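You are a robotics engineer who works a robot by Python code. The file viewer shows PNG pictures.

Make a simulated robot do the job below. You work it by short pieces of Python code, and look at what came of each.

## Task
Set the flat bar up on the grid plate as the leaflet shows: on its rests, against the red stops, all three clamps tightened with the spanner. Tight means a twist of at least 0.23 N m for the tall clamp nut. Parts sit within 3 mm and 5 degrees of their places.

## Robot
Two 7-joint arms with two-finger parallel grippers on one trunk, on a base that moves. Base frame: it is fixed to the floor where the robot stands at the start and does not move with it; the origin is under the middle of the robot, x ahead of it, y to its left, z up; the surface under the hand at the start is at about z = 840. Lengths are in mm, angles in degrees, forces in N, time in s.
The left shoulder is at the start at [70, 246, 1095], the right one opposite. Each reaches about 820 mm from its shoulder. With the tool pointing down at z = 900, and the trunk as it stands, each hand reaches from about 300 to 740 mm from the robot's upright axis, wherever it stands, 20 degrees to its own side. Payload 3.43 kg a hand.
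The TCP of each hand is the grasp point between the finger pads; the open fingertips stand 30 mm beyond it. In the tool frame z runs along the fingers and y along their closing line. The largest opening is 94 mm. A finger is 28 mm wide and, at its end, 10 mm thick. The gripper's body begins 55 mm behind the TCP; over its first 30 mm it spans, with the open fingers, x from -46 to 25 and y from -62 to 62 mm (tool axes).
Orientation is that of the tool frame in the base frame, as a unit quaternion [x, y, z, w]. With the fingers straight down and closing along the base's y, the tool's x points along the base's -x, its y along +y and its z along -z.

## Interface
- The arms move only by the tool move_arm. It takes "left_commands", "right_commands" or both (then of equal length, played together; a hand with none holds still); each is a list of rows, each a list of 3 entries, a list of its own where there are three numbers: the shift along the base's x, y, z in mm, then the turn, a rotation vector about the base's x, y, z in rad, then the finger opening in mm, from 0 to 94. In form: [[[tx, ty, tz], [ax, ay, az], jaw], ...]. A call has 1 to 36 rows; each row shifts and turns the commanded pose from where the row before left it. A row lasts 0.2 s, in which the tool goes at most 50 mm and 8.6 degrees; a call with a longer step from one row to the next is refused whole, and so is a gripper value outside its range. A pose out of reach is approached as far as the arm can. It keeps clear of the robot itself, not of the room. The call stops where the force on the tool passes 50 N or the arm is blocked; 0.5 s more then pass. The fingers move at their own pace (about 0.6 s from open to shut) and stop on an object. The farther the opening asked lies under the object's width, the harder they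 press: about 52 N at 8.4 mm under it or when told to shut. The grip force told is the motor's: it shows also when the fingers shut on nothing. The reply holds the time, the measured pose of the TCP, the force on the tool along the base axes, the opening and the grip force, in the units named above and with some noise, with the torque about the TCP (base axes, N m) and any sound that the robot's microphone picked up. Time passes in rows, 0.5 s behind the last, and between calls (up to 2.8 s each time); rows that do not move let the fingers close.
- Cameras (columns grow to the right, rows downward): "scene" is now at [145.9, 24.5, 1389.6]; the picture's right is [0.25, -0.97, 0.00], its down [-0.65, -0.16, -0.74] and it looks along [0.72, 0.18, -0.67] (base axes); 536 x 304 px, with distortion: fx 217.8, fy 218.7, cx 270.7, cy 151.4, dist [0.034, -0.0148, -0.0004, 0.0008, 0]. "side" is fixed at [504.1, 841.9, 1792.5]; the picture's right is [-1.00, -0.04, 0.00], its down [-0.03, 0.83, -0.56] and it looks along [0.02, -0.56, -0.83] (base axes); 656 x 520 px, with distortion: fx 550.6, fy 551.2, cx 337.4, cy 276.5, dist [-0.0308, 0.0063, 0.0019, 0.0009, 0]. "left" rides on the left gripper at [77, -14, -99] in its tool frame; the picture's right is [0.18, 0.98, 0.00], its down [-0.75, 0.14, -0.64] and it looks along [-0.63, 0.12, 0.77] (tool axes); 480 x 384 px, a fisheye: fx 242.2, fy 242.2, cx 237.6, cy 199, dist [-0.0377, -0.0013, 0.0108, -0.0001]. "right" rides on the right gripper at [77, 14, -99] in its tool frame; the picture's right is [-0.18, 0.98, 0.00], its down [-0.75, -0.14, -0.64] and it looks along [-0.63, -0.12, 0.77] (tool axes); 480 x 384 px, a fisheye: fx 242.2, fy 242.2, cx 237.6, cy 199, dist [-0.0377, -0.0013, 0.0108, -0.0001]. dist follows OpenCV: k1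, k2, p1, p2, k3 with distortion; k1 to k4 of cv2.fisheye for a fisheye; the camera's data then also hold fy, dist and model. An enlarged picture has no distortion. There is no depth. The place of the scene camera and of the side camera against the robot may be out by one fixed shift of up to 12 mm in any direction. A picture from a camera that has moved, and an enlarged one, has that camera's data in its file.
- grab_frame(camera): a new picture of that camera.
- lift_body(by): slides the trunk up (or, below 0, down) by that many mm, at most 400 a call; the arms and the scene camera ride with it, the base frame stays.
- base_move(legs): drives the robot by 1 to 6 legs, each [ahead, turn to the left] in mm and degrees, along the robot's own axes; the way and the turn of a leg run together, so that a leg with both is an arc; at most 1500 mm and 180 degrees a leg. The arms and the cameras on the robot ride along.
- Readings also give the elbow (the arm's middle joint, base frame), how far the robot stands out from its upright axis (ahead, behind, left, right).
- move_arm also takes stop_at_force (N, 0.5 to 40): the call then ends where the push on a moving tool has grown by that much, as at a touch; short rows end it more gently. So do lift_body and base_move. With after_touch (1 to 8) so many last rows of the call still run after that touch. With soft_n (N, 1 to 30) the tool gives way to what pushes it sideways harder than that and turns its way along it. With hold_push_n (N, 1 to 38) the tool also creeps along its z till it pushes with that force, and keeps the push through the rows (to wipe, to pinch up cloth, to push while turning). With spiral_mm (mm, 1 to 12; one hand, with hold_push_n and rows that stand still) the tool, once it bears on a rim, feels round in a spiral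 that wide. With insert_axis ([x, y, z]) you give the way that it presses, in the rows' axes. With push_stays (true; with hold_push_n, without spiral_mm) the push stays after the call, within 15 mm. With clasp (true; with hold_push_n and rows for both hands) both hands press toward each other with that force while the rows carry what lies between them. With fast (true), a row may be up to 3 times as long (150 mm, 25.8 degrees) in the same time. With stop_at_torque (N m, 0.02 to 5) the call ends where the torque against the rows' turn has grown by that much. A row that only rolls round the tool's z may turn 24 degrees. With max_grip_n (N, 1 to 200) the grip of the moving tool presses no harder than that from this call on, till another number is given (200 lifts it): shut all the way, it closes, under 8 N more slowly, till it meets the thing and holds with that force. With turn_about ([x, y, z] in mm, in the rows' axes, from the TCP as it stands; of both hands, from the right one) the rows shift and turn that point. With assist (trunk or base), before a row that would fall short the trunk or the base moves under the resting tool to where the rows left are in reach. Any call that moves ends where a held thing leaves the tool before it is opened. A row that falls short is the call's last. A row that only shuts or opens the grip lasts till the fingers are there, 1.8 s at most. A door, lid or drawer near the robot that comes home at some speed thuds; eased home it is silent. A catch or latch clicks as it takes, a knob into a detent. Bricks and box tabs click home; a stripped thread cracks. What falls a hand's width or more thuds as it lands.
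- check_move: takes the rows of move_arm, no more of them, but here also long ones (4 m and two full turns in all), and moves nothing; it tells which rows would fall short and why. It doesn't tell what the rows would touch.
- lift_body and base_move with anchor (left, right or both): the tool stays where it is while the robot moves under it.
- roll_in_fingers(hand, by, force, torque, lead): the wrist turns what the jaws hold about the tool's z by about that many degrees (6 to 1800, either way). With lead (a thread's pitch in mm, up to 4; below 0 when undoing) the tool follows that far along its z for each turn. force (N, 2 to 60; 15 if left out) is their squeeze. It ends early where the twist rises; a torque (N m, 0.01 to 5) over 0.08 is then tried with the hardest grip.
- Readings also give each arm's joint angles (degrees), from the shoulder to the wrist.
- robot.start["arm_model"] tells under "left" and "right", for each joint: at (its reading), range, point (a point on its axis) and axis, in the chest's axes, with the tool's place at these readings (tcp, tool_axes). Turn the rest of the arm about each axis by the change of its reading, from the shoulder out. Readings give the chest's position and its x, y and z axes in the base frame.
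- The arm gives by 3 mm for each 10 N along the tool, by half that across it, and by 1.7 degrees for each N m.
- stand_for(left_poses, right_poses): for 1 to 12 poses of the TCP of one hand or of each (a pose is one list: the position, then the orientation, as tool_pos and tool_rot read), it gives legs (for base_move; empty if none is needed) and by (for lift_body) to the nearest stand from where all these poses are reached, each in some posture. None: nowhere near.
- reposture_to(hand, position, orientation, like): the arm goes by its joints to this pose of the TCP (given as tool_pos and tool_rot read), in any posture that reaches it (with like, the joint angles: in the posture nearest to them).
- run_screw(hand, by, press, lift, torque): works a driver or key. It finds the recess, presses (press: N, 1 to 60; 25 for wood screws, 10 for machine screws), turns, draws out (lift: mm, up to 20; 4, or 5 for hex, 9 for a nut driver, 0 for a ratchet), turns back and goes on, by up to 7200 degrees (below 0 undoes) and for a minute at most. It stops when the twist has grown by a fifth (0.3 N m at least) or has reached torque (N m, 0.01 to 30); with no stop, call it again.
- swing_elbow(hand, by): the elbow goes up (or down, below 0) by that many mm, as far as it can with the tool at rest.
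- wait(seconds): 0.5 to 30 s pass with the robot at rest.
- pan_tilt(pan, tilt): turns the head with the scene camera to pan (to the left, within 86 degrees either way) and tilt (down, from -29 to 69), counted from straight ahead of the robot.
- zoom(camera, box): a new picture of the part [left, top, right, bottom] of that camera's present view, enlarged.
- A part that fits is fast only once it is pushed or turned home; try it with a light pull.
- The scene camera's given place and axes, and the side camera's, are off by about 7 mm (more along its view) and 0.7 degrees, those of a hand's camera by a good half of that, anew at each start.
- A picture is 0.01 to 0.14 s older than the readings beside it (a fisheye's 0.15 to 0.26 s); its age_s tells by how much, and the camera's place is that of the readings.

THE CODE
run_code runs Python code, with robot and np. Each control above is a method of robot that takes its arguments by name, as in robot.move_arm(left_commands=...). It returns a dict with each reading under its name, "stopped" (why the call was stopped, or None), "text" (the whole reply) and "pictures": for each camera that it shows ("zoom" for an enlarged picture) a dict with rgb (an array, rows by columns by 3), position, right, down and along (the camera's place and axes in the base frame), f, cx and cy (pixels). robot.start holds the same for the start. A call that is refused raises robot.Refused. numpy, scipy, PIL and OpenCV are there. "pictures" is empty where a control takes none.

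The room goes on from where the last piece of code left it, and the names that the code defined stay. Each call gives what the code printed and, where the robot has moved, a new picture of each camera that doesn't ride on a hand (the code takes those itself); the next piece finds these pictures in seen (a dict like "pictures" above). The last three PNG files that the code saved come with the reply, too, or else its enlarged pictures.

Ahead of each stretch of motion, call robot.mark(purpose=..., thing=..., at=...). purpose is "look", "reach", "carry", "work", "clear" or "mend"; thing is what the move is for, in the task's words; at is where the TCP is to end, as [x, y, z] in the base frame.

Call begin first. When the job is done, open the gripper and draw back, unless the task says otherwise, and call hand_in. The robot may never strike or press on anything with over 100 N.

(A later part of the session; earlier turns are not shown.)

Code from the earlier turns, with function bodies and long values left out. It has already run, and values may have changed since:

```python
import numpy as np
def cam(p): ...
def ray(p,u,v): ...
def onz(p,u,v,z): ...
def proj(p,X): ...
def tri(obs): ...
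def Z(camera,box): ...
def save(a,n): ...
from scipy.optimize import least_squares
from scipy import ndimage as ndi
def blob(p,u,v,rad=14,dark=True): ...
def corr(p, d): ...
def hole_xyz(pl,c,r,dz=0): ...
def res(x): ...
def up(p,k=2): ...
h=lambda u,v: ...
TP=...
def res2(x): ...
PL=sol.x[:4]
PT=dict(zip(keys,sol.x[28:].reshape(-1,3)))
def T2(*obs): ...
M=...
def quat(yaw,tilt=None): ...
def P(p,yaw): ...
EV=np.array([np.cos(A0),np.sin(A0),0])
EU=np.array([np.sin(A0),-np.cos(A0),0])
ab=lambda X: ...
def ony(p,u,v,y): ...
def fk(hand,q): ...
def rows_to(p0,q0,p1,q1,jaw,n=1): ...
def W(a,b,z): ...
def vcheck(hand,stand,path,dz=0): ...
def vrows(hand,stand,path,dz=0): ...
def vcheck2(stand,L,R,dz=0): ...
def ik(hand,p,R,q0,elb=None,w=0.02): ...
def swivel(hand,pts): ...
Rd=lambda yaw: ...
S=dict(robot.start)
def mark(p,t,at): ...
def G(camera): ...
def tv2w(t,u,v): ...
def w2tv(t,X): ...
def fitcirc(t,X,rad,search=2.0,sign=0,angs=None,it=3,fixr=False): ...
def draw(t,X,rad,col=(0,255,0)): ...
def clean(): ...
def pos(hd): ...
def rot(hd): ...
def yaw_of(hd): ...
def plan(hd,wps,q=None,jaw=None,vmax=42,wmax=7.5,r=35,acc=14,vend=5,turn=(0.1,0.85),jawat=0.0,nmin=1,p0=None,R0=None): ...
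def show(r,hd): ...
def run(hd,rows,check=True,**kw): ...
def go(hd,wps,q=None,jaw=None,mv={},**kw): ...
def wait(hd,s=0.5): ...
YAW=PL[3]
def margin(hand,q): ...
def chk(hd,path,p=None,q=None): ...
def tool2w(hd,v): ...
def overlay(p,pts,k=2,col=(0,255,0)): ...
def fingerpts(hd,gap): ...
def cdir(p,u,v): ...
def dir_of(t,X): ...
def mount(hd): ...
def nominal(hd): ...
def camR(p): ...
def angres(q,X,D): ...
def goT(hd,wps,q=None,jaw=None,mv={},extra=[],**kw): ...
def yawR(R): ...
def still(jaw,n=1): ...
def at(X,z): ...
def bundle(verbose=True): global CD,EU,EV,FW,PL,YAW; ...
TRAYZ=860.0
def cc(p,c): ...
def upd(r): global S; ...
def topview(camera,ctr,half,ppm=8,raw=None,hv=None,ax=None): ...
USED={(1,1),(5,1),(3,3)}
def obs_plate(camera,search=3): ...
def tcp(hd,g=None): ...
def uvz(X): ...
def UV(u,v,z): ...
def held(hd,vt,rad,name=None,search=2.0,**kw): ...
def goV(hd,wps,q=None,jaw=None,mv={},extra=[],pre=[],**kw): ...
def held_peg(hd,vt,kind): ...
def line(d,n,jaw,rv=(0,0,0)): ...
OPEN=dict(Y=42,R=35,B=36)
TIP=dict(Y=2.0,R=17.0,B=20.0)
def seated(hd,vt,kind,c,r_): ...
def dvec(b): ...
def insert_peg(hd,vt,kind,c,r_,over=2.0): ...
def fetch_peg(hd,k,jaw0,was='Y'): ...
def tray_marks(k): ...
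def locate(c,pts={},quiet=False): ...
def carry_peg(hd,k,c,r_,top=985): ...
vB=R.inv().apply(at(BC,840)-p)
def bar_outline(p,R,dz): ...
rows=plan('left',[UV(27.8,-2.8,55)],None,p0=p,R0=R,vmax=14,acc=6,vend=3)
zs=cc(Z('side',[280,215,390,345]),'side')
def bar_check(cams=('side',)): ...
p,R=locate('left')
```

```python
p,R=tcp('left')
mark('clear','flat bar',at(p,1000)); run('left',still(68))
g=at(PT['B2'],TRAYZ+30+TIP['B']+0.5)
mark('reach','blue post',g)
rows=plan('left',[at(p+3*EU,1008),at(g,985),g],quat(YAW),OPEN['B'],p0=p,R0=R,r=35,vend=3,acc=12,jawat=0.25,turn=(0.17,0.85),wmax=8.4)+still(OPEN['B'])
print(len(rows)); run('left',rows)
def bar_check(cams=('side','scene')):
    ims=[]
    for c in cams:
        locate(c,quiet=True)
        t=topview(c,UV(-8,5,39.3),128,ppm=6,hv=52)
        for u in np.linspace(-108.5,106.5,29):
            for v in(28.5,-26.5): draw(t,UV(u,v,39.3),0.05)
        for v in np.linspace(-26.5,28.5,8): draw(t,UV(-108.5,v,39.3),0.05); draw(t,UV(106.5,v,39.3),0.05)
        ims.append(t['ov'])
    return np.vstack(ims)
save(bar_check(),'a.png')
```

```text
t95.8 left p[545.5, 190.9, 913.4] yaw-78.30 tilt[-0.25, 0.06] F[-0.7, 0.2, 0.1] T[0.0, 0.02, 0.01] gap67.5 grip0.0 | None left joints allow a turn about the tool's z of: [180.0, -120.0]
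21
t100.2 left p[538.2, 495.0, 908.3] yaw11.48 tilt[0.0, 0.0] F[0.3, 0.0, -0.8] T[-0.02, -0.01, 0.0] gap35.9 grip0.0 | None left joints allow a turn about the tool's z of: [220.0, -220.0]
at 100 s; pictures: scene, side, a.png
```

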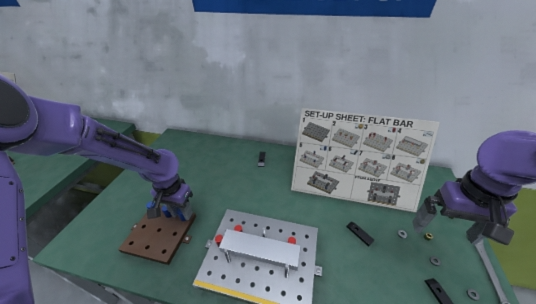

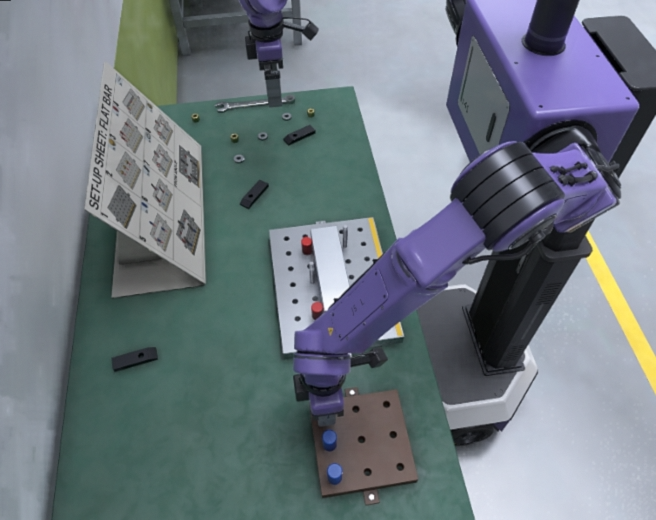

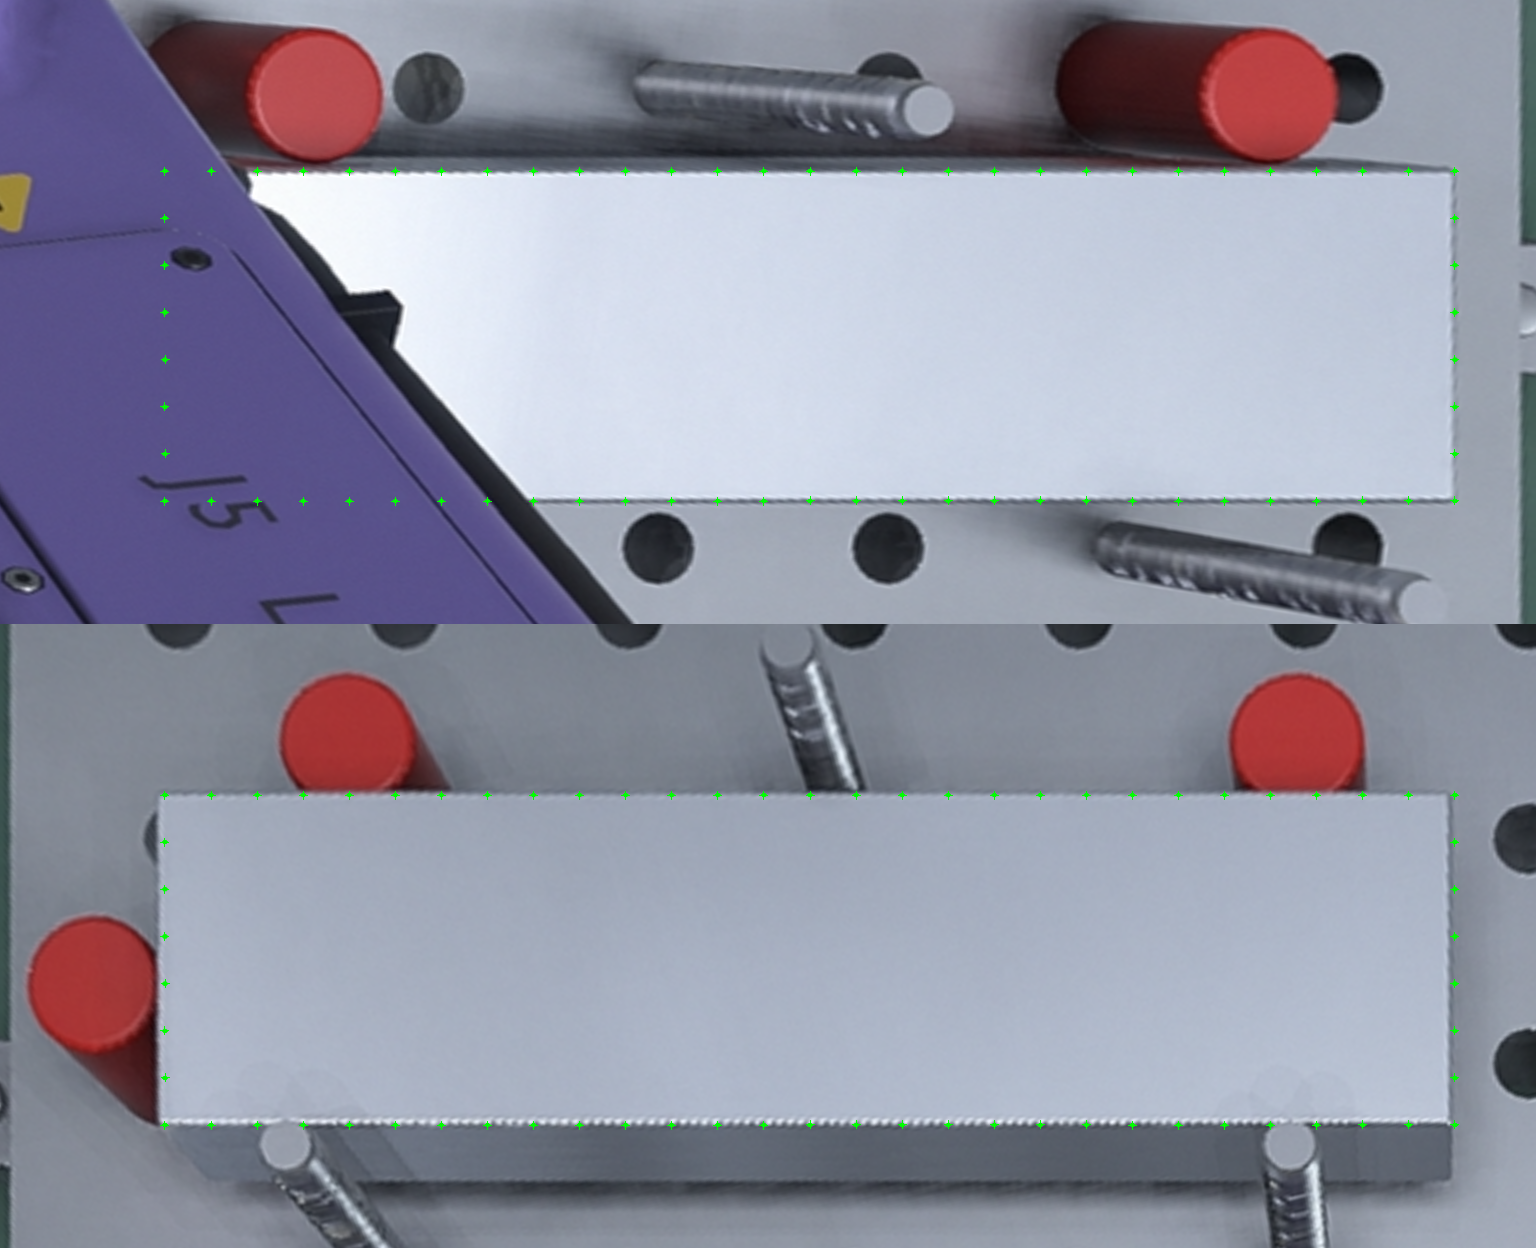

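```python
def edgefit(t,A,B,search=2.0,n=25):
    im=ndi.gaussian_filter(t['rgb'].astype(float),(0.8,0.8,0)); d=(B-A)/np.linalg.norm(B-A); nrm=np.cross([0,0,1],d); out=[]
    ss=np.arange(-search,search,0.03)
    for f in np.linspace(0,1,n):
        X=A+(B-A)*f; uv=np.array([w2tv(t,X+s*nrm) for s in ss])
        prof=np.stack([ndi.map_coordinates(im[...,ch],[uv[:,1],uv[:,0]],order=1,mode='nearest') for ch in range(3)],-1)
        g=np.linalg.norm(ndi.gaussian_filter1d(prof,3,axis=0,order=1),axis=1); out.append(ss[g.argmax()])
    return np.array(out)
ims=[]
for c in('side','scene'):
    row=[]
    for (u,v),angs in(((-80,40),range(-20,200,4)),((80,40),range(-20,200,4)),((-120,0),range(70,290,4))):
        t=topview(c,UV(u,v,33.3),24,ppm=10); X,rr,fr=fitcirc(t,UV(u,v,33.3),11.3,search=1.5,angs=angs); print(c,(u,v),uvz(X).round(2),round(rr,2),round(fr,2)); row.append(draw(t,X,rr))
    ims.append(np.hstack(row))
    t=topview(c,UV(-8,5,39.3),128,ppm=6,hv=52)
    for nm,A,B in(('far L',(-60,28.5),(-30,28.5)),('far R',(40,28.5),(100,28.5)),('near L',(-40,-26.5),(-10,-26.5)),('near R',(30,-26.5),(70,-26.5)),('left',(-108.5,10),(-108.5,25)),('right',(106.5,-20),(106.5,20))):
        print('   ',nm,np.median(edgefit(t,UV(*A,39.3),UV(*B,39.3))).round(2))
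save(np.vstack(ims),'a.png')
```

```text
side (-80, 40) [-79.2   40.94  33.3 ] 10.64 0.64
side (80, 40) [80.2  40.66 33.3 ] 11.22 0.69
side (-120, 0) [-120.61    0.2    33.3 ] 10.66 0.4
    far L -0.26
    far R -0.26
    near L 0.31
    near R 0.34
    left -0.56
    right 0.52
scene (-80, 40) [-79.79  40.4   33.3 ] 11.4 0.95
scene (80, 40) [80.01 40.28 33.3 ] 11.44 0.96
scene (-120, 0) [-122.18   -0.55   33.3 ] 11.49 0.91
    far L 0.07
    far R 0.16
    near L 0.19
    near R 0.34
    left 1.12
    right 1.12
at 100 s; pictures: a.png
```

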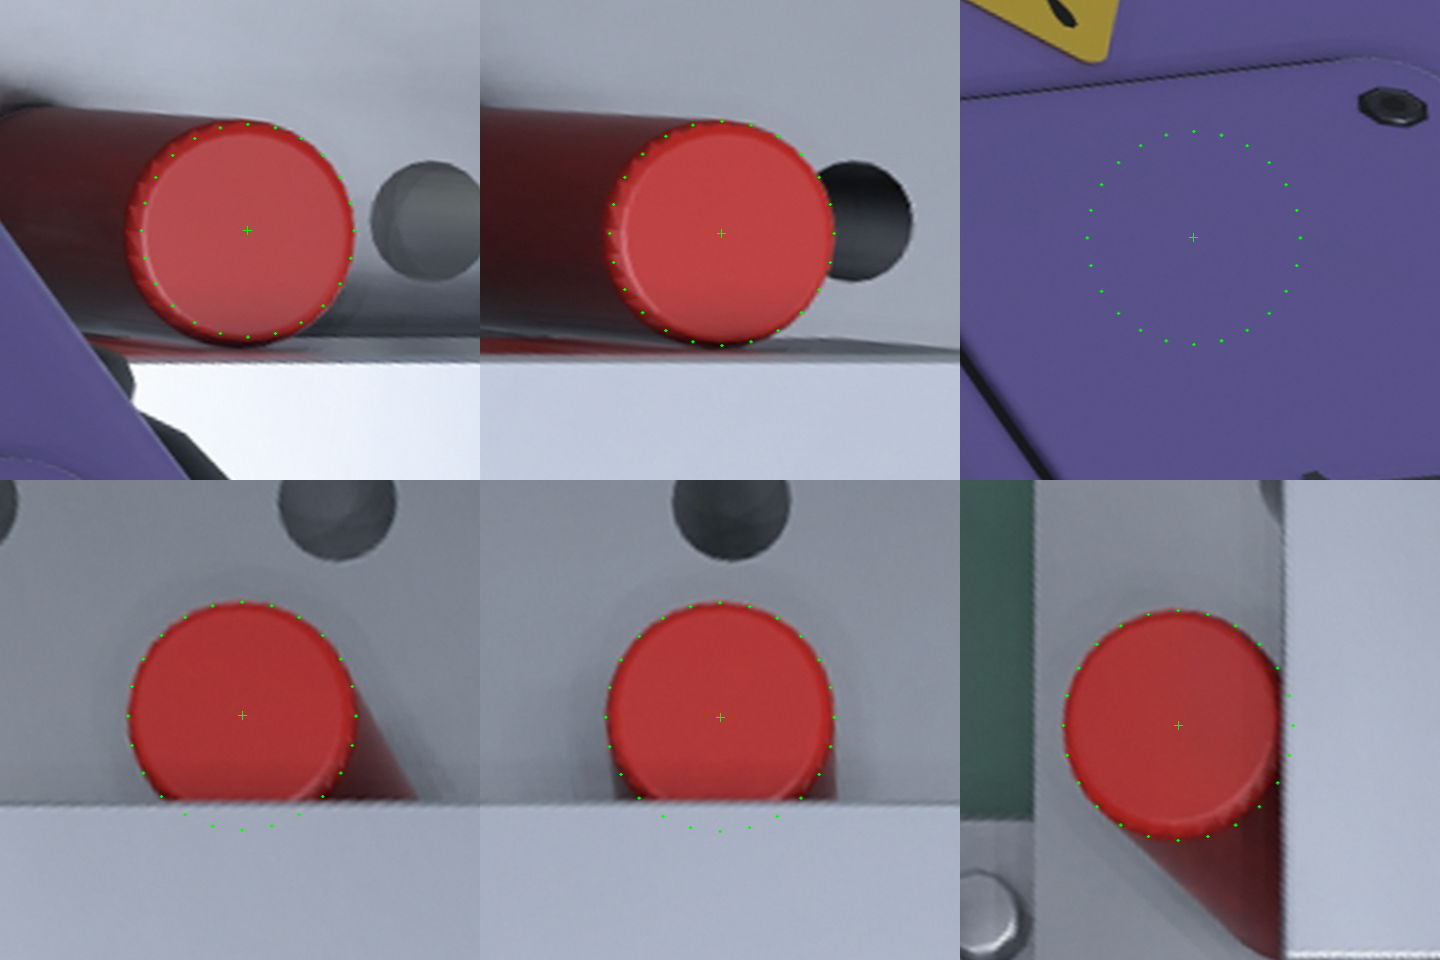

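```python
USED|={(c,2) for c in range(1,6)}
vt=carry_peg('left','B2',5,0)
b=insert_peg('left',vt,'B',5,0,over=2.5); save(G('left'),'a.png')
```

```text
loc 4h 6p rms0.24 dn[0.35, 0.07, 0.4, 0.02, -0.01, 0.04] tcp[537.28, 494.12, 908.95] uvz[-275.06, 54.65, 43.87] yaw-0.11 tilt[0.11, -0.04]
   want [-275.1   55.2   44.9]
t101.6 left p[538.3, 495.0, 911.1] yaw11.48 tilt[0.0, 0.0] F[-1.1, -0.6, 0.0] T[-0.01, 0.07, -0.01] gap22.7 grip51.8 | None left joints allow a turn about the tool's z of: [220.0, -220.0]
   loc 4h 5p rms0.22 dn[-0.82, 0.1, 0.78, -0.03, -0.11, 0.04] tcp[538.01, 494.71, 909.63] uvz[-275.49, 55.49, 44.56] yaw-0.14 tilt[0.1, -0.08]
   vt by place [ 0.24 -0.41 10.23]
t105.3 left p[479.2, 120.5, 935.0] yaw11.48 tilt[0.01, -0.11] F[0.1, -1.1, -0.7] T[0.03, 0.01, 0.0] gap22.7 grip51.9 | None left joints allow a turn about the tool's z of: [290.0, 0.0]
   loc 10h 0p rms0.17 dn[0.28, 0.44, -1.22, -0.02, 0.03, -0.0] tcp[476.74, 118.89, 936.62] uvz[80.29, -80.2, 71.54] yaw-0.17 tilt[0.04, 0.15]
   want [ 80. -80.  71.]
   held top [-1.67  0.28 11.04] 0.82 bottom [-1.22  0.23 49.04] 0.81
   corr u,v -0.08 -1.4 height 21.9
t107.3 left p[476.3, 119.5, 912.8] yaw11.48 tilt[0.0, 0.0] F[-0.2, 0.1, -2.1] T[-0.03, 0.01, 0.0] gap22.7 grip51.5 | stopped in row 8 (left hand): the force on the tool changed by as much as was asked; the commanded pose now lies on the row's line, as far along as the tool got left joints allow a turn about the tool's z of: [290.0, 0.0] stopped in row 8 (left hand): the force on the tool changed by as much as was asked; the commanded pose now lies on the row's line, as far along as the tool got
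t107.8 left p[476.3, 119.5, 912.6] yaw11.48 tilt[0.0, 0.0] F[0.2, 0.2, -2.1] T[0.03, 0.01, 0.02] gap22.7 grip52.2 | None
   loc 10h 0p rms0.10 dn[-1.06, -0.53, -0.3, -0.01, 0.02, -0.01] tcp[476.43, 118.81, 914.01] uvz[80.31, -80.52, 48.94] yaw-0.14 tilt[0.05, 0.17]
   base at [ 80.1  -78.92  -0.69] want (80, -80)
at 108 s; pictures: scene, side, b.png, a.png
```

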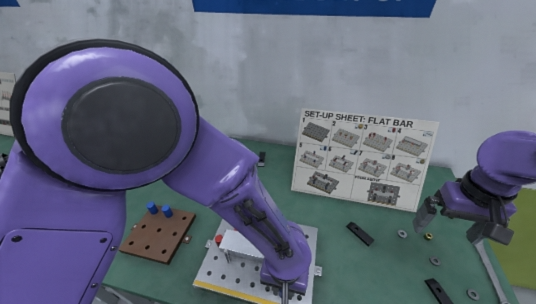

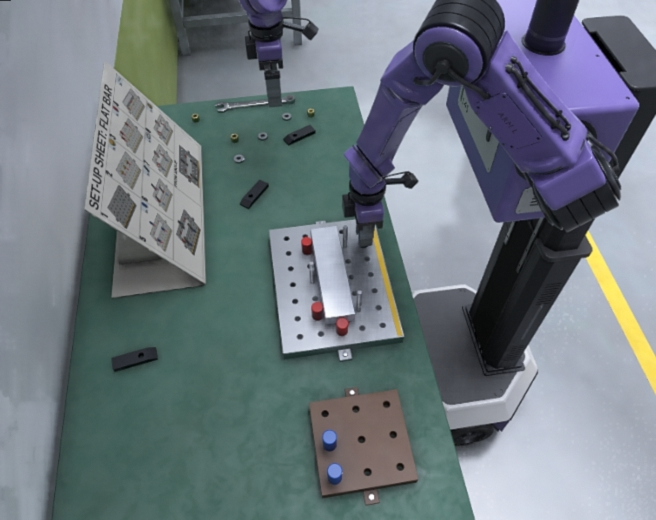

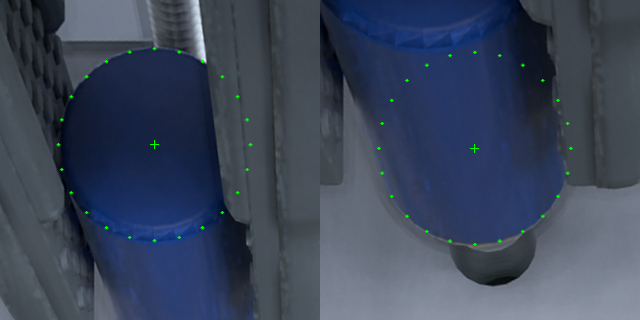

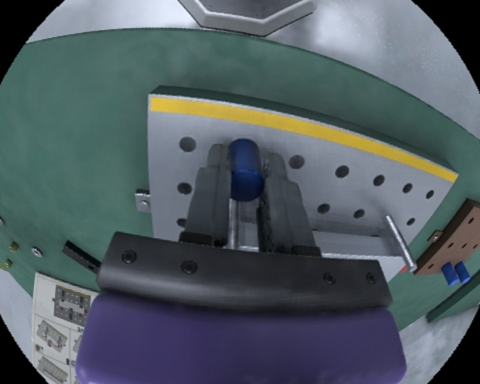

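```python
USED.add((5,0))
fetch_peg('left','B1',36,'B')
vt=carry_peg('left','B1',1,0)
vt[0]+=0.4
b=insert_peg('left',vt,'B',1,0,over=2.5); save(G('left'),'a.png')
```

```text
t108.5 left p[476.4, 119.3, 912.4] yaw11.48 tilt[0.01, -0.11] F[0.5, -0.1, 0.6] T[-0.01, 0.0, 0.01] gap35.6 grip0.1 | None left joints allow a turn about the tool's z of: [290.0, 0.0]
t112.2 left p[524.8, 546.9, 909.5] yaw11.36 tilt[0.01, -0.11] F[-0.5, -0.9, 0.5] T[-0.03, -0.01, 0.03] gap35.6 grip0.0 | None left joints allow a turn about the tool's z of: [210.0, -220.0]
   loc 2h 6p rms0.26 dn[-1.63, 0.44, -0.79, 0.02, -0.05, 0.01] tcp[525.35, 547.12, 911.31] uvz[-329.38, 53.63, 46.23] yaw-0.19 tilt[0.02, 0.17]
   want [-330.1   55.1   44.9]
t112.9 left p[526.6, 548.1, 908.3] yaw11.36 tilt[0.01, -0.11] F[0.1, 0.1, 0.2] T[-0.02, 0.02, -0.03] gap22.8 grip51.9 | None left joints allow a turn about the tool's z of: [210.0, -220.0]
   loc 2h 5p rms0.19 dn[-0.3, 0.24, -0.07, 0.0, -0.04, -0.01] tcp[526.11, 548.25, 909.53] uvz[-330.33, 54.61, 44.46] yaw-0.18 tilt[0.03, 0.1]
   vt by place [-0.47 -0.23 10.13]
t116.1 left p[446.5, 275.3, 935.2] yaw11.48 tilt[-0.13, 0.1] F[-0.1, 0.3, -1.8] T[-0.03, -0.02, 0.02] gap22.8 grip51.8 | None left joints allow a turn about the tool's z of: [270.0, -190.0]
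   loc 8h 0p rms0.10 dn[-0.21, 0.45, 0.4, -0.0, -0.01, -0.08] tcp[445.69, 275.51, 936.66] uvz[-79.37, -79.08, 71.58] yaw-0.02 tilt[-0.01, -0.09]
   want [-80. -80.  71.]
   held top [-1.37  0.14 10.93] 0.65 bottom [-1.240e+00  3.000e-02  4.893e+01] 1.0
   corr u,v -0.55 -1.7 height 22.0
t118.2 left p[444.3, 275.7, 914.0] yaw11.48 tilt[-0.01, 0.11] F[0.3, -0.1, 0.1] T[0.02, -0.05, 0.02] gap22.8 grip51.9 | stopped in row 8 (left hand): the force on the tool changed by as much as was asked; the commanded pose now lies on the row's line, as far along as the tool got left joints allow a turn about the tool's z of: [270.0, -200.0] stopped in row 8 (left hand): the force on the tool changed by as much as was asked; the commanded pose now lies on the row's line, as far along as the tool got
t118.7 left p[444.3, 275.7, 914.0] yaw11.48 tilt[-0.13, 0.1] F[0.1, 0.7, 0.1] T[-0.01, -0.03, 0.02] gap22.8 grip52.1 | None
   loc 8h 0p rms0.21 dn[-1.06, -0.11, -0.12, -0.04, 0.0, 0.0] tcp[443.74, 276.28, 914.38] uvz[-80.52, -80.84, 49.3] yaw-0.09 tilt[0.03, -0.1]
   base at [-80.56 -80.05  -0.23] want (-80, -80)
at 119 s; pictures: scene, side, b.png, a.png
```

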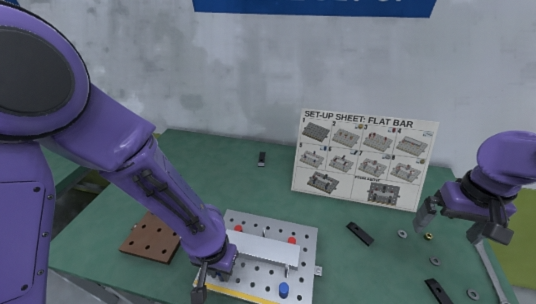

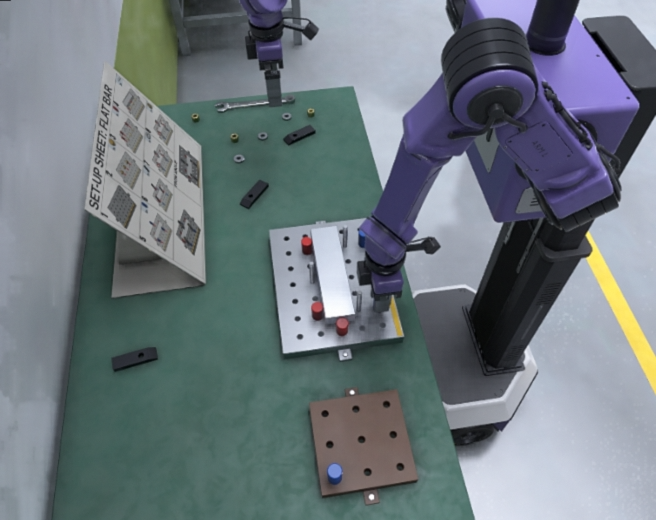

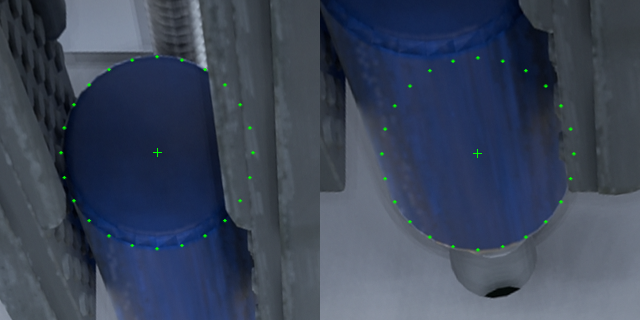

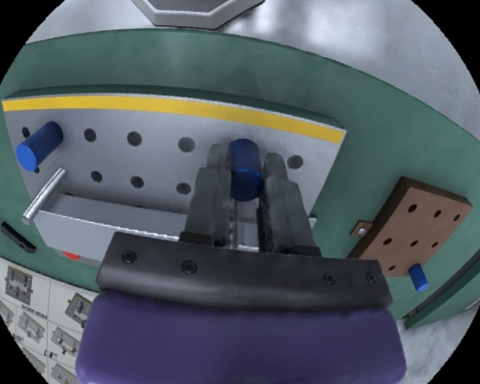

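```python
USED.add((1,0))
fetch_peg('left','B0',36,'B')
vt=carry_peg('left','B0',3,4)
vt[0]+=0.4
b=insert_peg('left',vt,'B',3,4,over=2.5); save(G('left'),'a.png')
```

```text
t120.1 left p[445.3, 277.0, 913.3] yaw11.48 tilt[-0.13, 0.1] F[-0.1, 0.4, 0.7] T[-0.02, -0.01, 0.02] gap35.6 grip0.0 | None left joints allow a turn about the tool's z of: [270.0, -200.0]
t123.6 left p[516.0, 602.4, 909.4] yaw11.48 tilt[-0.13, 0.1] F[-0.2, 0.4, -0.5] T[-0.01, -0.01, -0.03] gap35.6 grip0.1 | None left joints allow a turn about the tool's z of: [200.0, -220.0]
   loc 0h 6p rms0.25 dn[-1.26, 2.44, 0.18, -0.02, -0.04, 0.0] tcp[515.28, 602.02, 910.87] uvz[-385.19, 54.83, 45.8] yaw-0.06 tilt[-0.01, -0.04]
   want [-385.    55.    44.9]
t124.3 left p[516.0, 603.1, 909.6] yaw11.48 tilt[-0.13, 0.1] F[0.3, 0.7, 0.7] T[0.01, 0.05, 0.04] gap22.8 grip51.8 | None left joints allow a turn about the tool's z of: [200.0, -220.0]
   loc 0h 5p rms0.18 dn[-0.09, 0.16, -0.28, 0.01, -0.01, -0.02] tcp[515.35, 602.35, 909.87] uvz[-385.49, 54.97, 44.8] yaw-0.08 tilt[0.01, -0.11]
   vt by place [-0.03 -0.47 10.47]
t127.9 left p[619.6, 227.1, 935.6] yaw11.48 tilt[-0.13, 0.1] F[0.5, 0.0, -1.3] T[0.02, 0.01, -0.02] gap22.8 grip51.5 | None left joints allow a turn about the tool's z of: [260.0, -110.0]
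   loc 7h 0p rms0.25 dn[0.46, 0.92, -1.05, 0.04, -0.04, 0.02] tcp[617.95, 227.08, 937.99] uvz[2.75, 79.9, 72.91] yaw-0.08 tilt[0.01, -0.15]
   want [-0. 80. 71.]
   held top [-0.87  0.16 11.27] 0.88 bottom [-9.100e-01  1.000e-02  4.927e+01] 0.73
   corr u,v -2.66 -0.23 height 23.0
t129.8 left p[618.6, 230.6, 913.1] yaw11.48 tilt[-0.13, 0.1] F[1.8, -0.4, -0.4] T[0.03, 0.0, 0.02] gap22.8 grip52.1 | stopped in row 7 (left hand): the force on the tool changed by as much as was asked; the commanded pose now lies on the row's line, as far along as the tool got left joints allow a turn about the tool's z of: [260.0, -110.0] stopped in row 7 (left hand): the force on the tool changed by as much as was asked; the commanded pose now lies on the row's line, as far along as the tool got
t130.3 left p[618.5, 230.6, 913.1] yaw11.48 tilt[-0.13, 0.1] F[-0.9, -0.4, -0.2] T[0.01, -0.03, 0.02] gap22.8 grip51.8 | None
   loc 6h 0p rms0.31 dn[-0.45, 0.32, -0.19, -0.01, 0.14, -0.01] tcp[617.06, 230.31, 914.92] uvz[-0.59, 79.68, 49.84] yaw-0.10 tilt[-0.01, -0.1]
   base at [-7.000e-01  8.008e+01 -3.000e-02] want (0, 80)
at 130 s; pictures: scene, side, b.png, a.png
```

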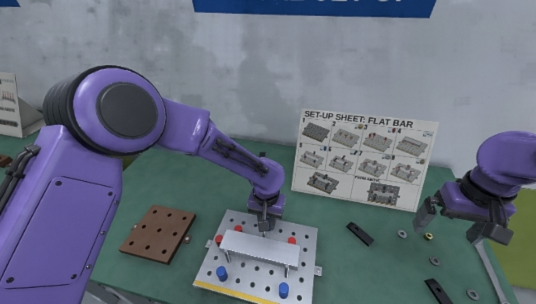

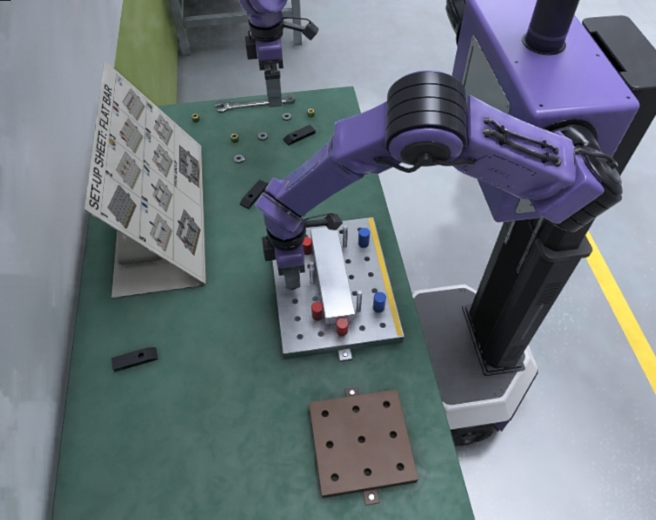

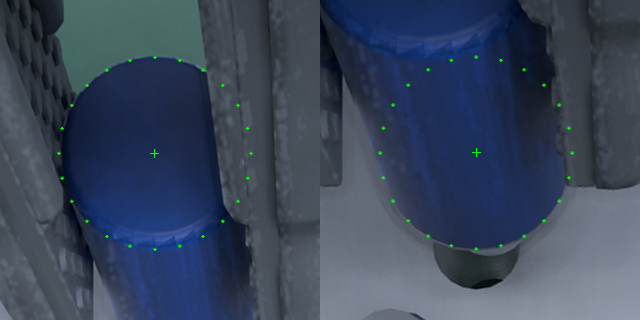

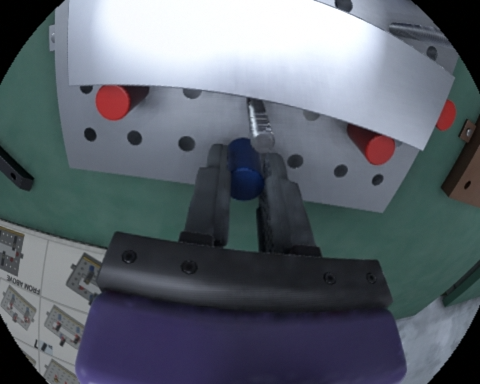

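```python
USED.add((3,4))
locate('scene',quiet=True); locate('side',quiet=True)
sc=cc(G('scene'),'scene'); sd=cc(G('side'),'side')
for a,b in(((85,211),(304,108)),((106,62),(440,120)),((206,284),(292,190))):
    X,e=tri([(sd,*a),(sc,*b)]); print(ab(X),e)
def clamp_outline(Hc,ang,z):
    d=np.array([np.cos(np.radians(ang)),np.sin(np.radians(ang)),0]); n_=np.cross([0,0,1],d); Hc=at(Hc,z)
    return [Hc+s*d+w*12.5*n_ for s in np.linspace(-12,53.3,8) for w in(-1,1)],d,n_
def fit_clamp(c,Hc,ang,z,search=2.5,rng=(0,48),hole=True):
    """ang: direction from hole to heel"""
    _,d,n_=clamp_outline(Hc,ang,z); Hc=at(Hc,z)
    t=topview(c,Hc+12*d,48,ppm=8,hv=24,ax=(d,n_))
    X,rr,fr=fitcirc(t,Hc,5.9,search=search) if hole else (Hc,5.9,0)
    A=X+rng[0]*d; B=X+rng[1]*d; sl=[]
    for w in(-1,1):
        e=edgefit(t,A+w*12.5*n_,B+w*12.5*n_,search=search); s=np.linspace(*rng,len(e))
        f=least_squares(lambda x:x[0]+x[1]*s-e,[np.median(e),0],loss='cauchy',f_scale=0.1); sl.append((np.degrees(f.x[1]),f.x[0],(np.abs(f.fun)<0.2).mean()))
    w=np.array([max(s[2]-0.5,0.01) for s in sl]); a2=ang+(sl[0][0]*w[0]+sl[1][0]*w[1])/w.sum()
    print('   clamp',c,X.round(2),'r',round(rr,2),round(fr,2),'ang',round(a2,2),np.round(sl,2).tolist())
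    draw(t,X,rr)
    for Y in clamp_outline(X,a2,z)[0]: draw(t,Y,0.05)
    return X,a2,t['ov']
CL={}; ims=[]
for k in('clA','clB','clC'):
    Hc=T2(*(M[k] if k in M else TP[k]))[0]; hm=(PT[k+'_h1']+PT[k+'_h2'])/2; ang=np.degrees(np.arctan2(*(hm-Hc)[[1,0]])); print(k,Hc.round(1),round(ang,1),hm.round(1))
    X1,a1,i1=fit_clamp('side',Hc,ang,852); X2,a2,i2=fit_clamp('scene',Hc,ang,852); ims.append(np.hstack([i1,i2])); CL[k]=((X1+X2)/2,(a1+a2)/2)
save(np.vstack(ims),'a.png')
```

```text
[ 984.   53. 1100.] [4.2, 4.2]
[ 979. -357. 1109.] [4.2, 4.2]
[830.  55. 844.] [1.9, 1.9]
clA [738.9 -20.1 851. ] -118.5 [713.5 -66.9 851.7]
   clamp side [738.75 -19.02 852.  ] r 5.81 0.93 ang -117.49 [[1.03, -0.27, 0.84], [1.04, 0.24, 1.0]]
   clamp scene [738.6  -19.21 852.  ] r 5.82 0.82 ang -117.42 [[1.11, -0.32, 1.0], [1.09, 0.27, 1.0]]
clB [ 655.6 -230.8  851.1] -143.4 [ 612.3 -262.9  851.9]
   clamp side [ 655.2  -230.17  852.  ] r 5.82 0.97 ang -142.88 [[0.49, -0.37, 1.0], [0.51, 0.28, 1.0]]
   clamp scene [ 655.41 -230.45  852.  ] r 5.79 0.88 ang -142.79 [[0.57, -0.37, 0.6], [0.6, 0.17, 0.68]]
clC [892.  393.7 852.2] 20.9 [941.7 412.8 851.9]
   clamp side [892.13 393.64 852.  ] r 5.87 0.86 ang 21.19 [[0.29, -0.22, 1.0], [0.25, 0.36, 1.0]]
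   clamp scene [892.76 393.11 852.  ] r 6.48 0.29 ang 21.37 [[0.3, 0.23, 0.32], [0.47, 0.96, 0.6]]
at 130 s; pictures: a.png
```

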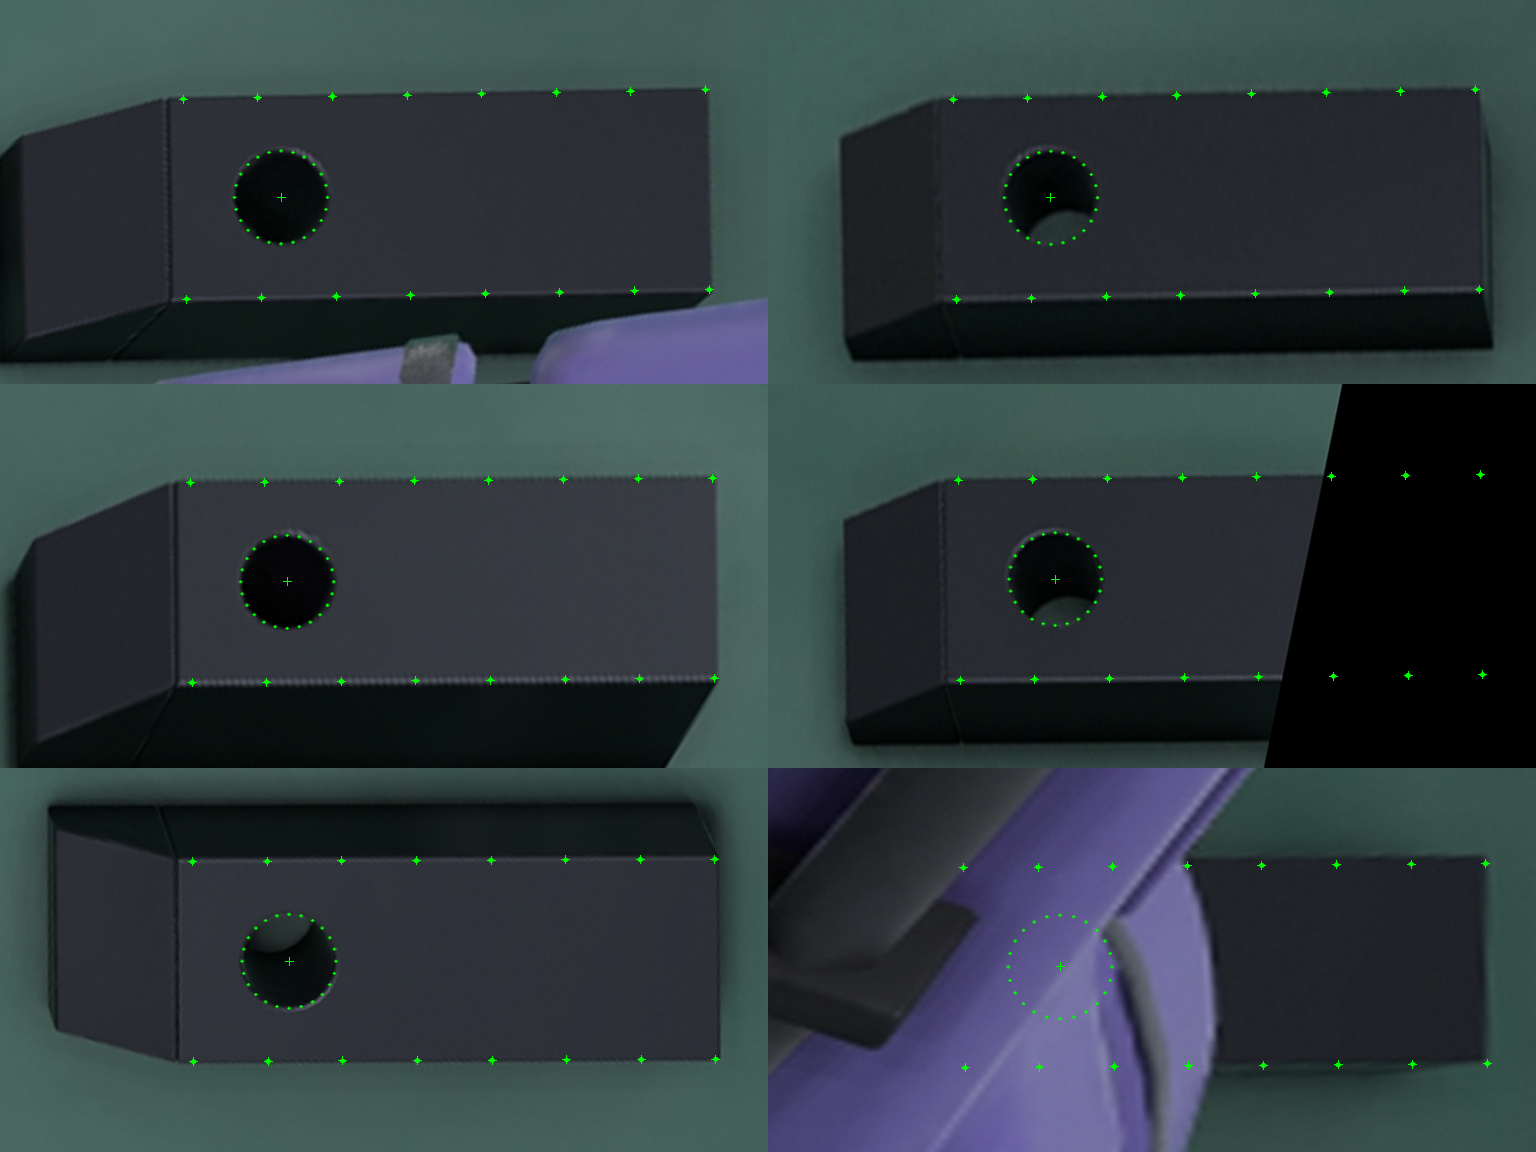

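```python
CL['clC']=(np.array([892.13,393.64,852.]),21.19)
def dirv(a): return np.array([np.cos(np.radians(a)),np.sin(np.radians(a)),0])
GC=at(CL['clC'][0]+22*dirv(21.19),872); print(ab(GC))
p,R=tcp('left')
mark('clear','blue post',at(p,985)); run('left',still(36))
mark('reach','clamp',GC)
hv_=at(GC-150*dirv(11.3)-10*EV,940)
rows=plan('left',[at(p,990),hv_],quat(21.19),44,p0=p,R0=R,r=35,vend=8,acc=12,jawat=0.4,turn=(0.3,0.95))
run('left',rows)
r=upd(robot.base_move(legs=[[150,0]])); print(r['text'])
```

```text
[975. 210. 872.]
t131.2 left p[618.3, 231.4, 914.5] yaw11.48 tilt[-0.13, 0.1] F[-0.2, -0.4, 0.2] T[-0.01, 0.01, 0.01] gap35.8 grip0.0 | None left joints allow a turn about the tool's z of: [260.0, -110.0]
t133.7 left p[757.4, 372.0, 939.4] yaw21.09 tilt[0.0, 0.0] F[-0.1, 0.4, -0.1] T[0.0, 0.01, 0.01] gap43.8 grip0.1 | None left joints allow a turn about the tool's z of: [230.0, -150.0]
time: 135.9
left_tool_pos: [906.3, 397.6, 940.3]
left_tool_rot: [-0.181, 0.983, -0.001, 0.001]
left_ft_force: [-0.3, -0.6, 0.8]
left_ft_torque: [0.01, 0.0, 0.0]
left_finger_gap: 43.8
left_grip_force: 0.1
left_joint angles: [107.5, 9.5, 22.4, 50.4, -7.7, -72.3, 41.9]
left_elbow: [597.7, 390.2, 1265.9]
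right_tool_pos: [833.6, -138.4, 1063.3]
right_tool_rot: [-0.097, 0.995, 0.0, 0.0]
right_ft_force: [0.2, 0.2, 0.6]
right_ft_torque: [0.0, 0.02, 0.02]
right_finger_gap: 93.6
right_grip_force: 0.0
right_joint angles: [153.7, 28.4, 12.4, 108.1, -20.9, -64.8, 41.1]
right_elbow: [589.9, -286.9, 1423.0]
trunk travel left (down, up): [-786.0, 54.0]
robot x, y, heading: [307.4, 43.3, 11.2]
stands out: [713.0, 272.0, 350.0, 451.0]
chest position: [308.3, 43.0, 1206.7]
chest axes: [[0.9812, 0.1931, -0.0002], [-0.1931, 0.9812, 0.0002], [0.0002, -0.0002, 1.0]]
head pan, tilt: [14.2, 41.8]
at 136 s; pictures: scene, side
```

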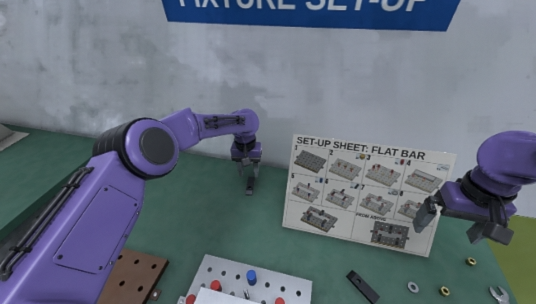

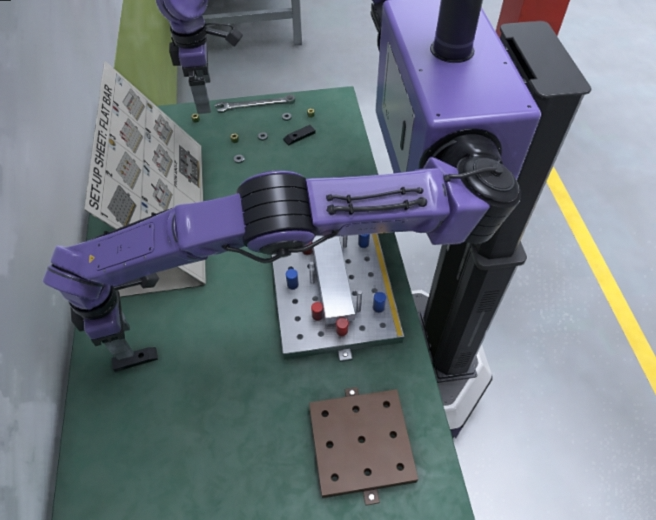

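```python
wait('left')
p,R=locate('left',pts={'ch':(CL['clC'][0],5.8)})
X,a,im=fit_clamp('left',CL['clC'][0],21.19,852)
mark('reach','clamp',GC)
goV('left',[at(GC,905),at(GC,873)],quat(21.19),40,vmax=20,acc=8,vend=3,extra=still(40),turn=(0,0.6))
p,R=locate('left',pts={'ch':(CL['clC'][0],5.8)}); print(GC)
X,a,im2=fit_clamp('left',CL['clC'][0],21.19,852,rng=(-12,5)); save(np.vstack([im,im2]),'b.png'); save(G('left'),'a.png')
```

```text
t136.5 left p[906.1, 397.7, 940.4] yaw20.87 tilt[0.13, -0.09] F[0.4, 0.2, 0.1] T[0.03, 0.01, 0.04] gap43.8 grip0.0 | None
   loc 0h 1p rms0.31 dn[0.44, 0.16, 0.11, 0.0, 0.02, 0.01] tcp[904.95, 397.94, 940.24] uvz[-106.82, 395.42, 75.16] yaw9.34 tilt[0.05, 0.11]
   clamp left [892.24 393.5  852.  ] r 6.06 0.88 ang 21.55 [[0.08, -0.43, 0.92], [1.01, -0.06, 0.68]]
t138.0 left p[912.9, 402.4, 873.2] yaw20.87 tilt[0.02, -0.11] F[0.0, -0.4, 0.6] T[0.02, -0.03, 0.01] gap39.6 grip0.0 | None left joints allow a turn about the tool's z of: [220.0, -140.0]
   loc 0h 1p rms0.04 dn[0.12, 0.72, 1.77, -0.02, 0.0, 0.0] tcp[912.05, 401.9, 873.95] uvz[-109.27, 403.17, 8.88] yaw9.32 tilt[-0.01, 0.03]
[912.64251185 401.59216055 872.        ]
   clamp left [892.02 393.53 852.  ] r 6.02 0.79 ang 21.16 [[-0.14, -0.35, 1.0], [0.08, 0.36, 0.96]]
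at 138 s; pictures: scene, side, b.png, a.png
```

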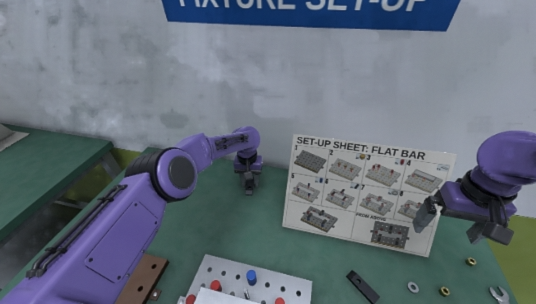

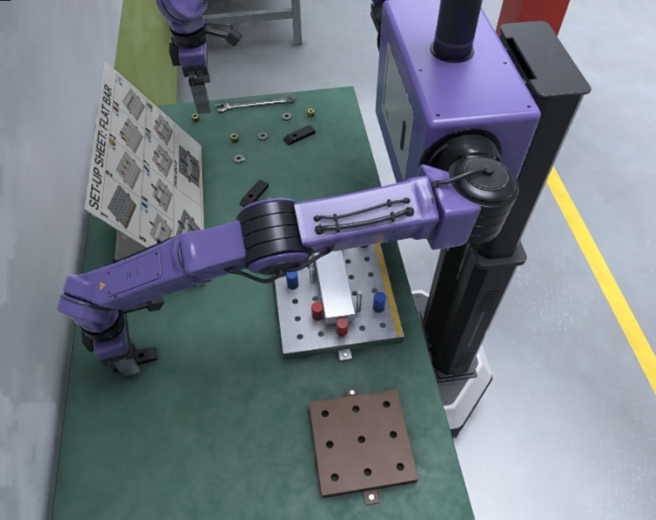

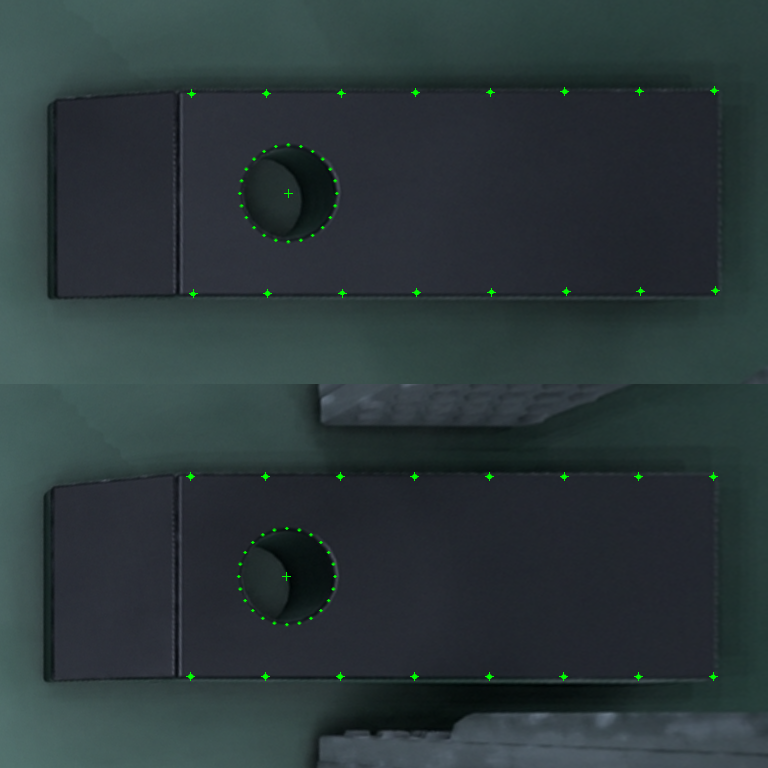

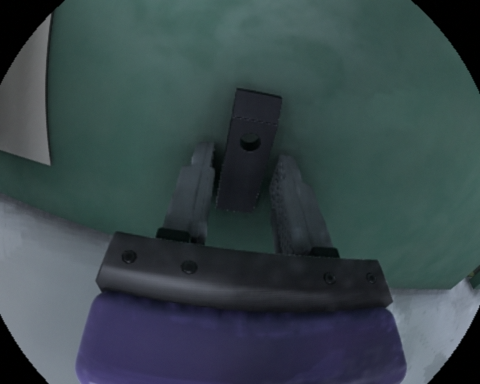

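```python
p,R=tcp('left'); mark('reach','clamp',GC)
run('left',line(at(GC,872)-p,1,40,rv=[0,0,np.radians(0.25)])+still(0))
p,R=locate('left',pts={'ch':(CL['clC'][0],5.8)})
vC=R.inv().apply(CL['clC'][0]-p); print(vC)
mark('carry','clamp',UV(0,62,71))
goV('left',[at(p,930),at(p-90*EV-30*EU*-1,975)],None,r=35,vend=8,acc=12)
def vcheck_now(hd,back,path,dz=0):
    rows=[]; p=pos(hd); q=S[hd+'_tool_rot']; sh=back*dirv(11.2)-[0,0,dz]
    for w in path:
        p1=np.array(w[:3],float)+sh; q1=quat(w[3]); rows+=rows_to(p,q,p1,q1,40); p,q=p1,q1
    return robot.check_move(**{hd+'_commands':rows})['text'][:330]
A_=CL['clA'][0]; B_=CL['clB'][0]
pa=[(*at(A_,960),62.5),(*at(A_,872),62.5),(*at(A_,980),62.5),(*UV(-80,-40,115),YAW),(*UV(-80,-40,70),YAW),(*UV(-80,-40,120),YAW),(*at(B_,960),37),(*at(B_,872),37),(*at(B_,980),37),(*UV(80,-40,115),YAW),(*UV(80,-40,70),YAW),(*UV(80,-40,120),YAW),(919,-289,950,0),(919,-289,871,0),(919,-289,980,0),(*UV(0,40,115),YAW)]
for back in (70,85,100,115): print(back,vcheck_now('right',back,pa))
```

```text
t138.7 left p[911.9, 401.5, 872.3] yaw21.43 tilt[0.13, -0.09] F[-0.6, 0.3, 1.7] T[-0.01, 0.04, -0.01] gap25.3 grip52.4 | None left joints allow a turn about the tool's z of: [220.0, -140.0]
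   loc 0h 1p rms0.08 dn[-0.59, -0.44, -0.04, 0.01, -0.01, -0.0] tcp[912.01, 401.38, 872.34] uvz[-108.77, 403.04, 7.26] yaw9.73 tilt[0.08, 0.1]
[21.36685859  0.06264229 20.3060872 ]
t140.6 left p[831.7, 353.8, 974.6] yaw21.43 tilt[0.11, 0.02] F[-0.5, -1.5, -1.3] T[-0.01, 0.03, 0.0] gap25.3 grip52.2 | None left joints allow a turn about the tool's z of: [250.0, -150.0]
70 every row is in reach
85 every row is in reach
100 every row is in reach
115 right hand would fall short: row 14 (row 14: the arm is stretched; short by 19.0 mm and 0.0 degrees; another posture of the arm reaches the last pose; with assist the robot looks for a place from which the rows are in reach)
at 141 s; pictures: scene, side, 918_zoom.png
```

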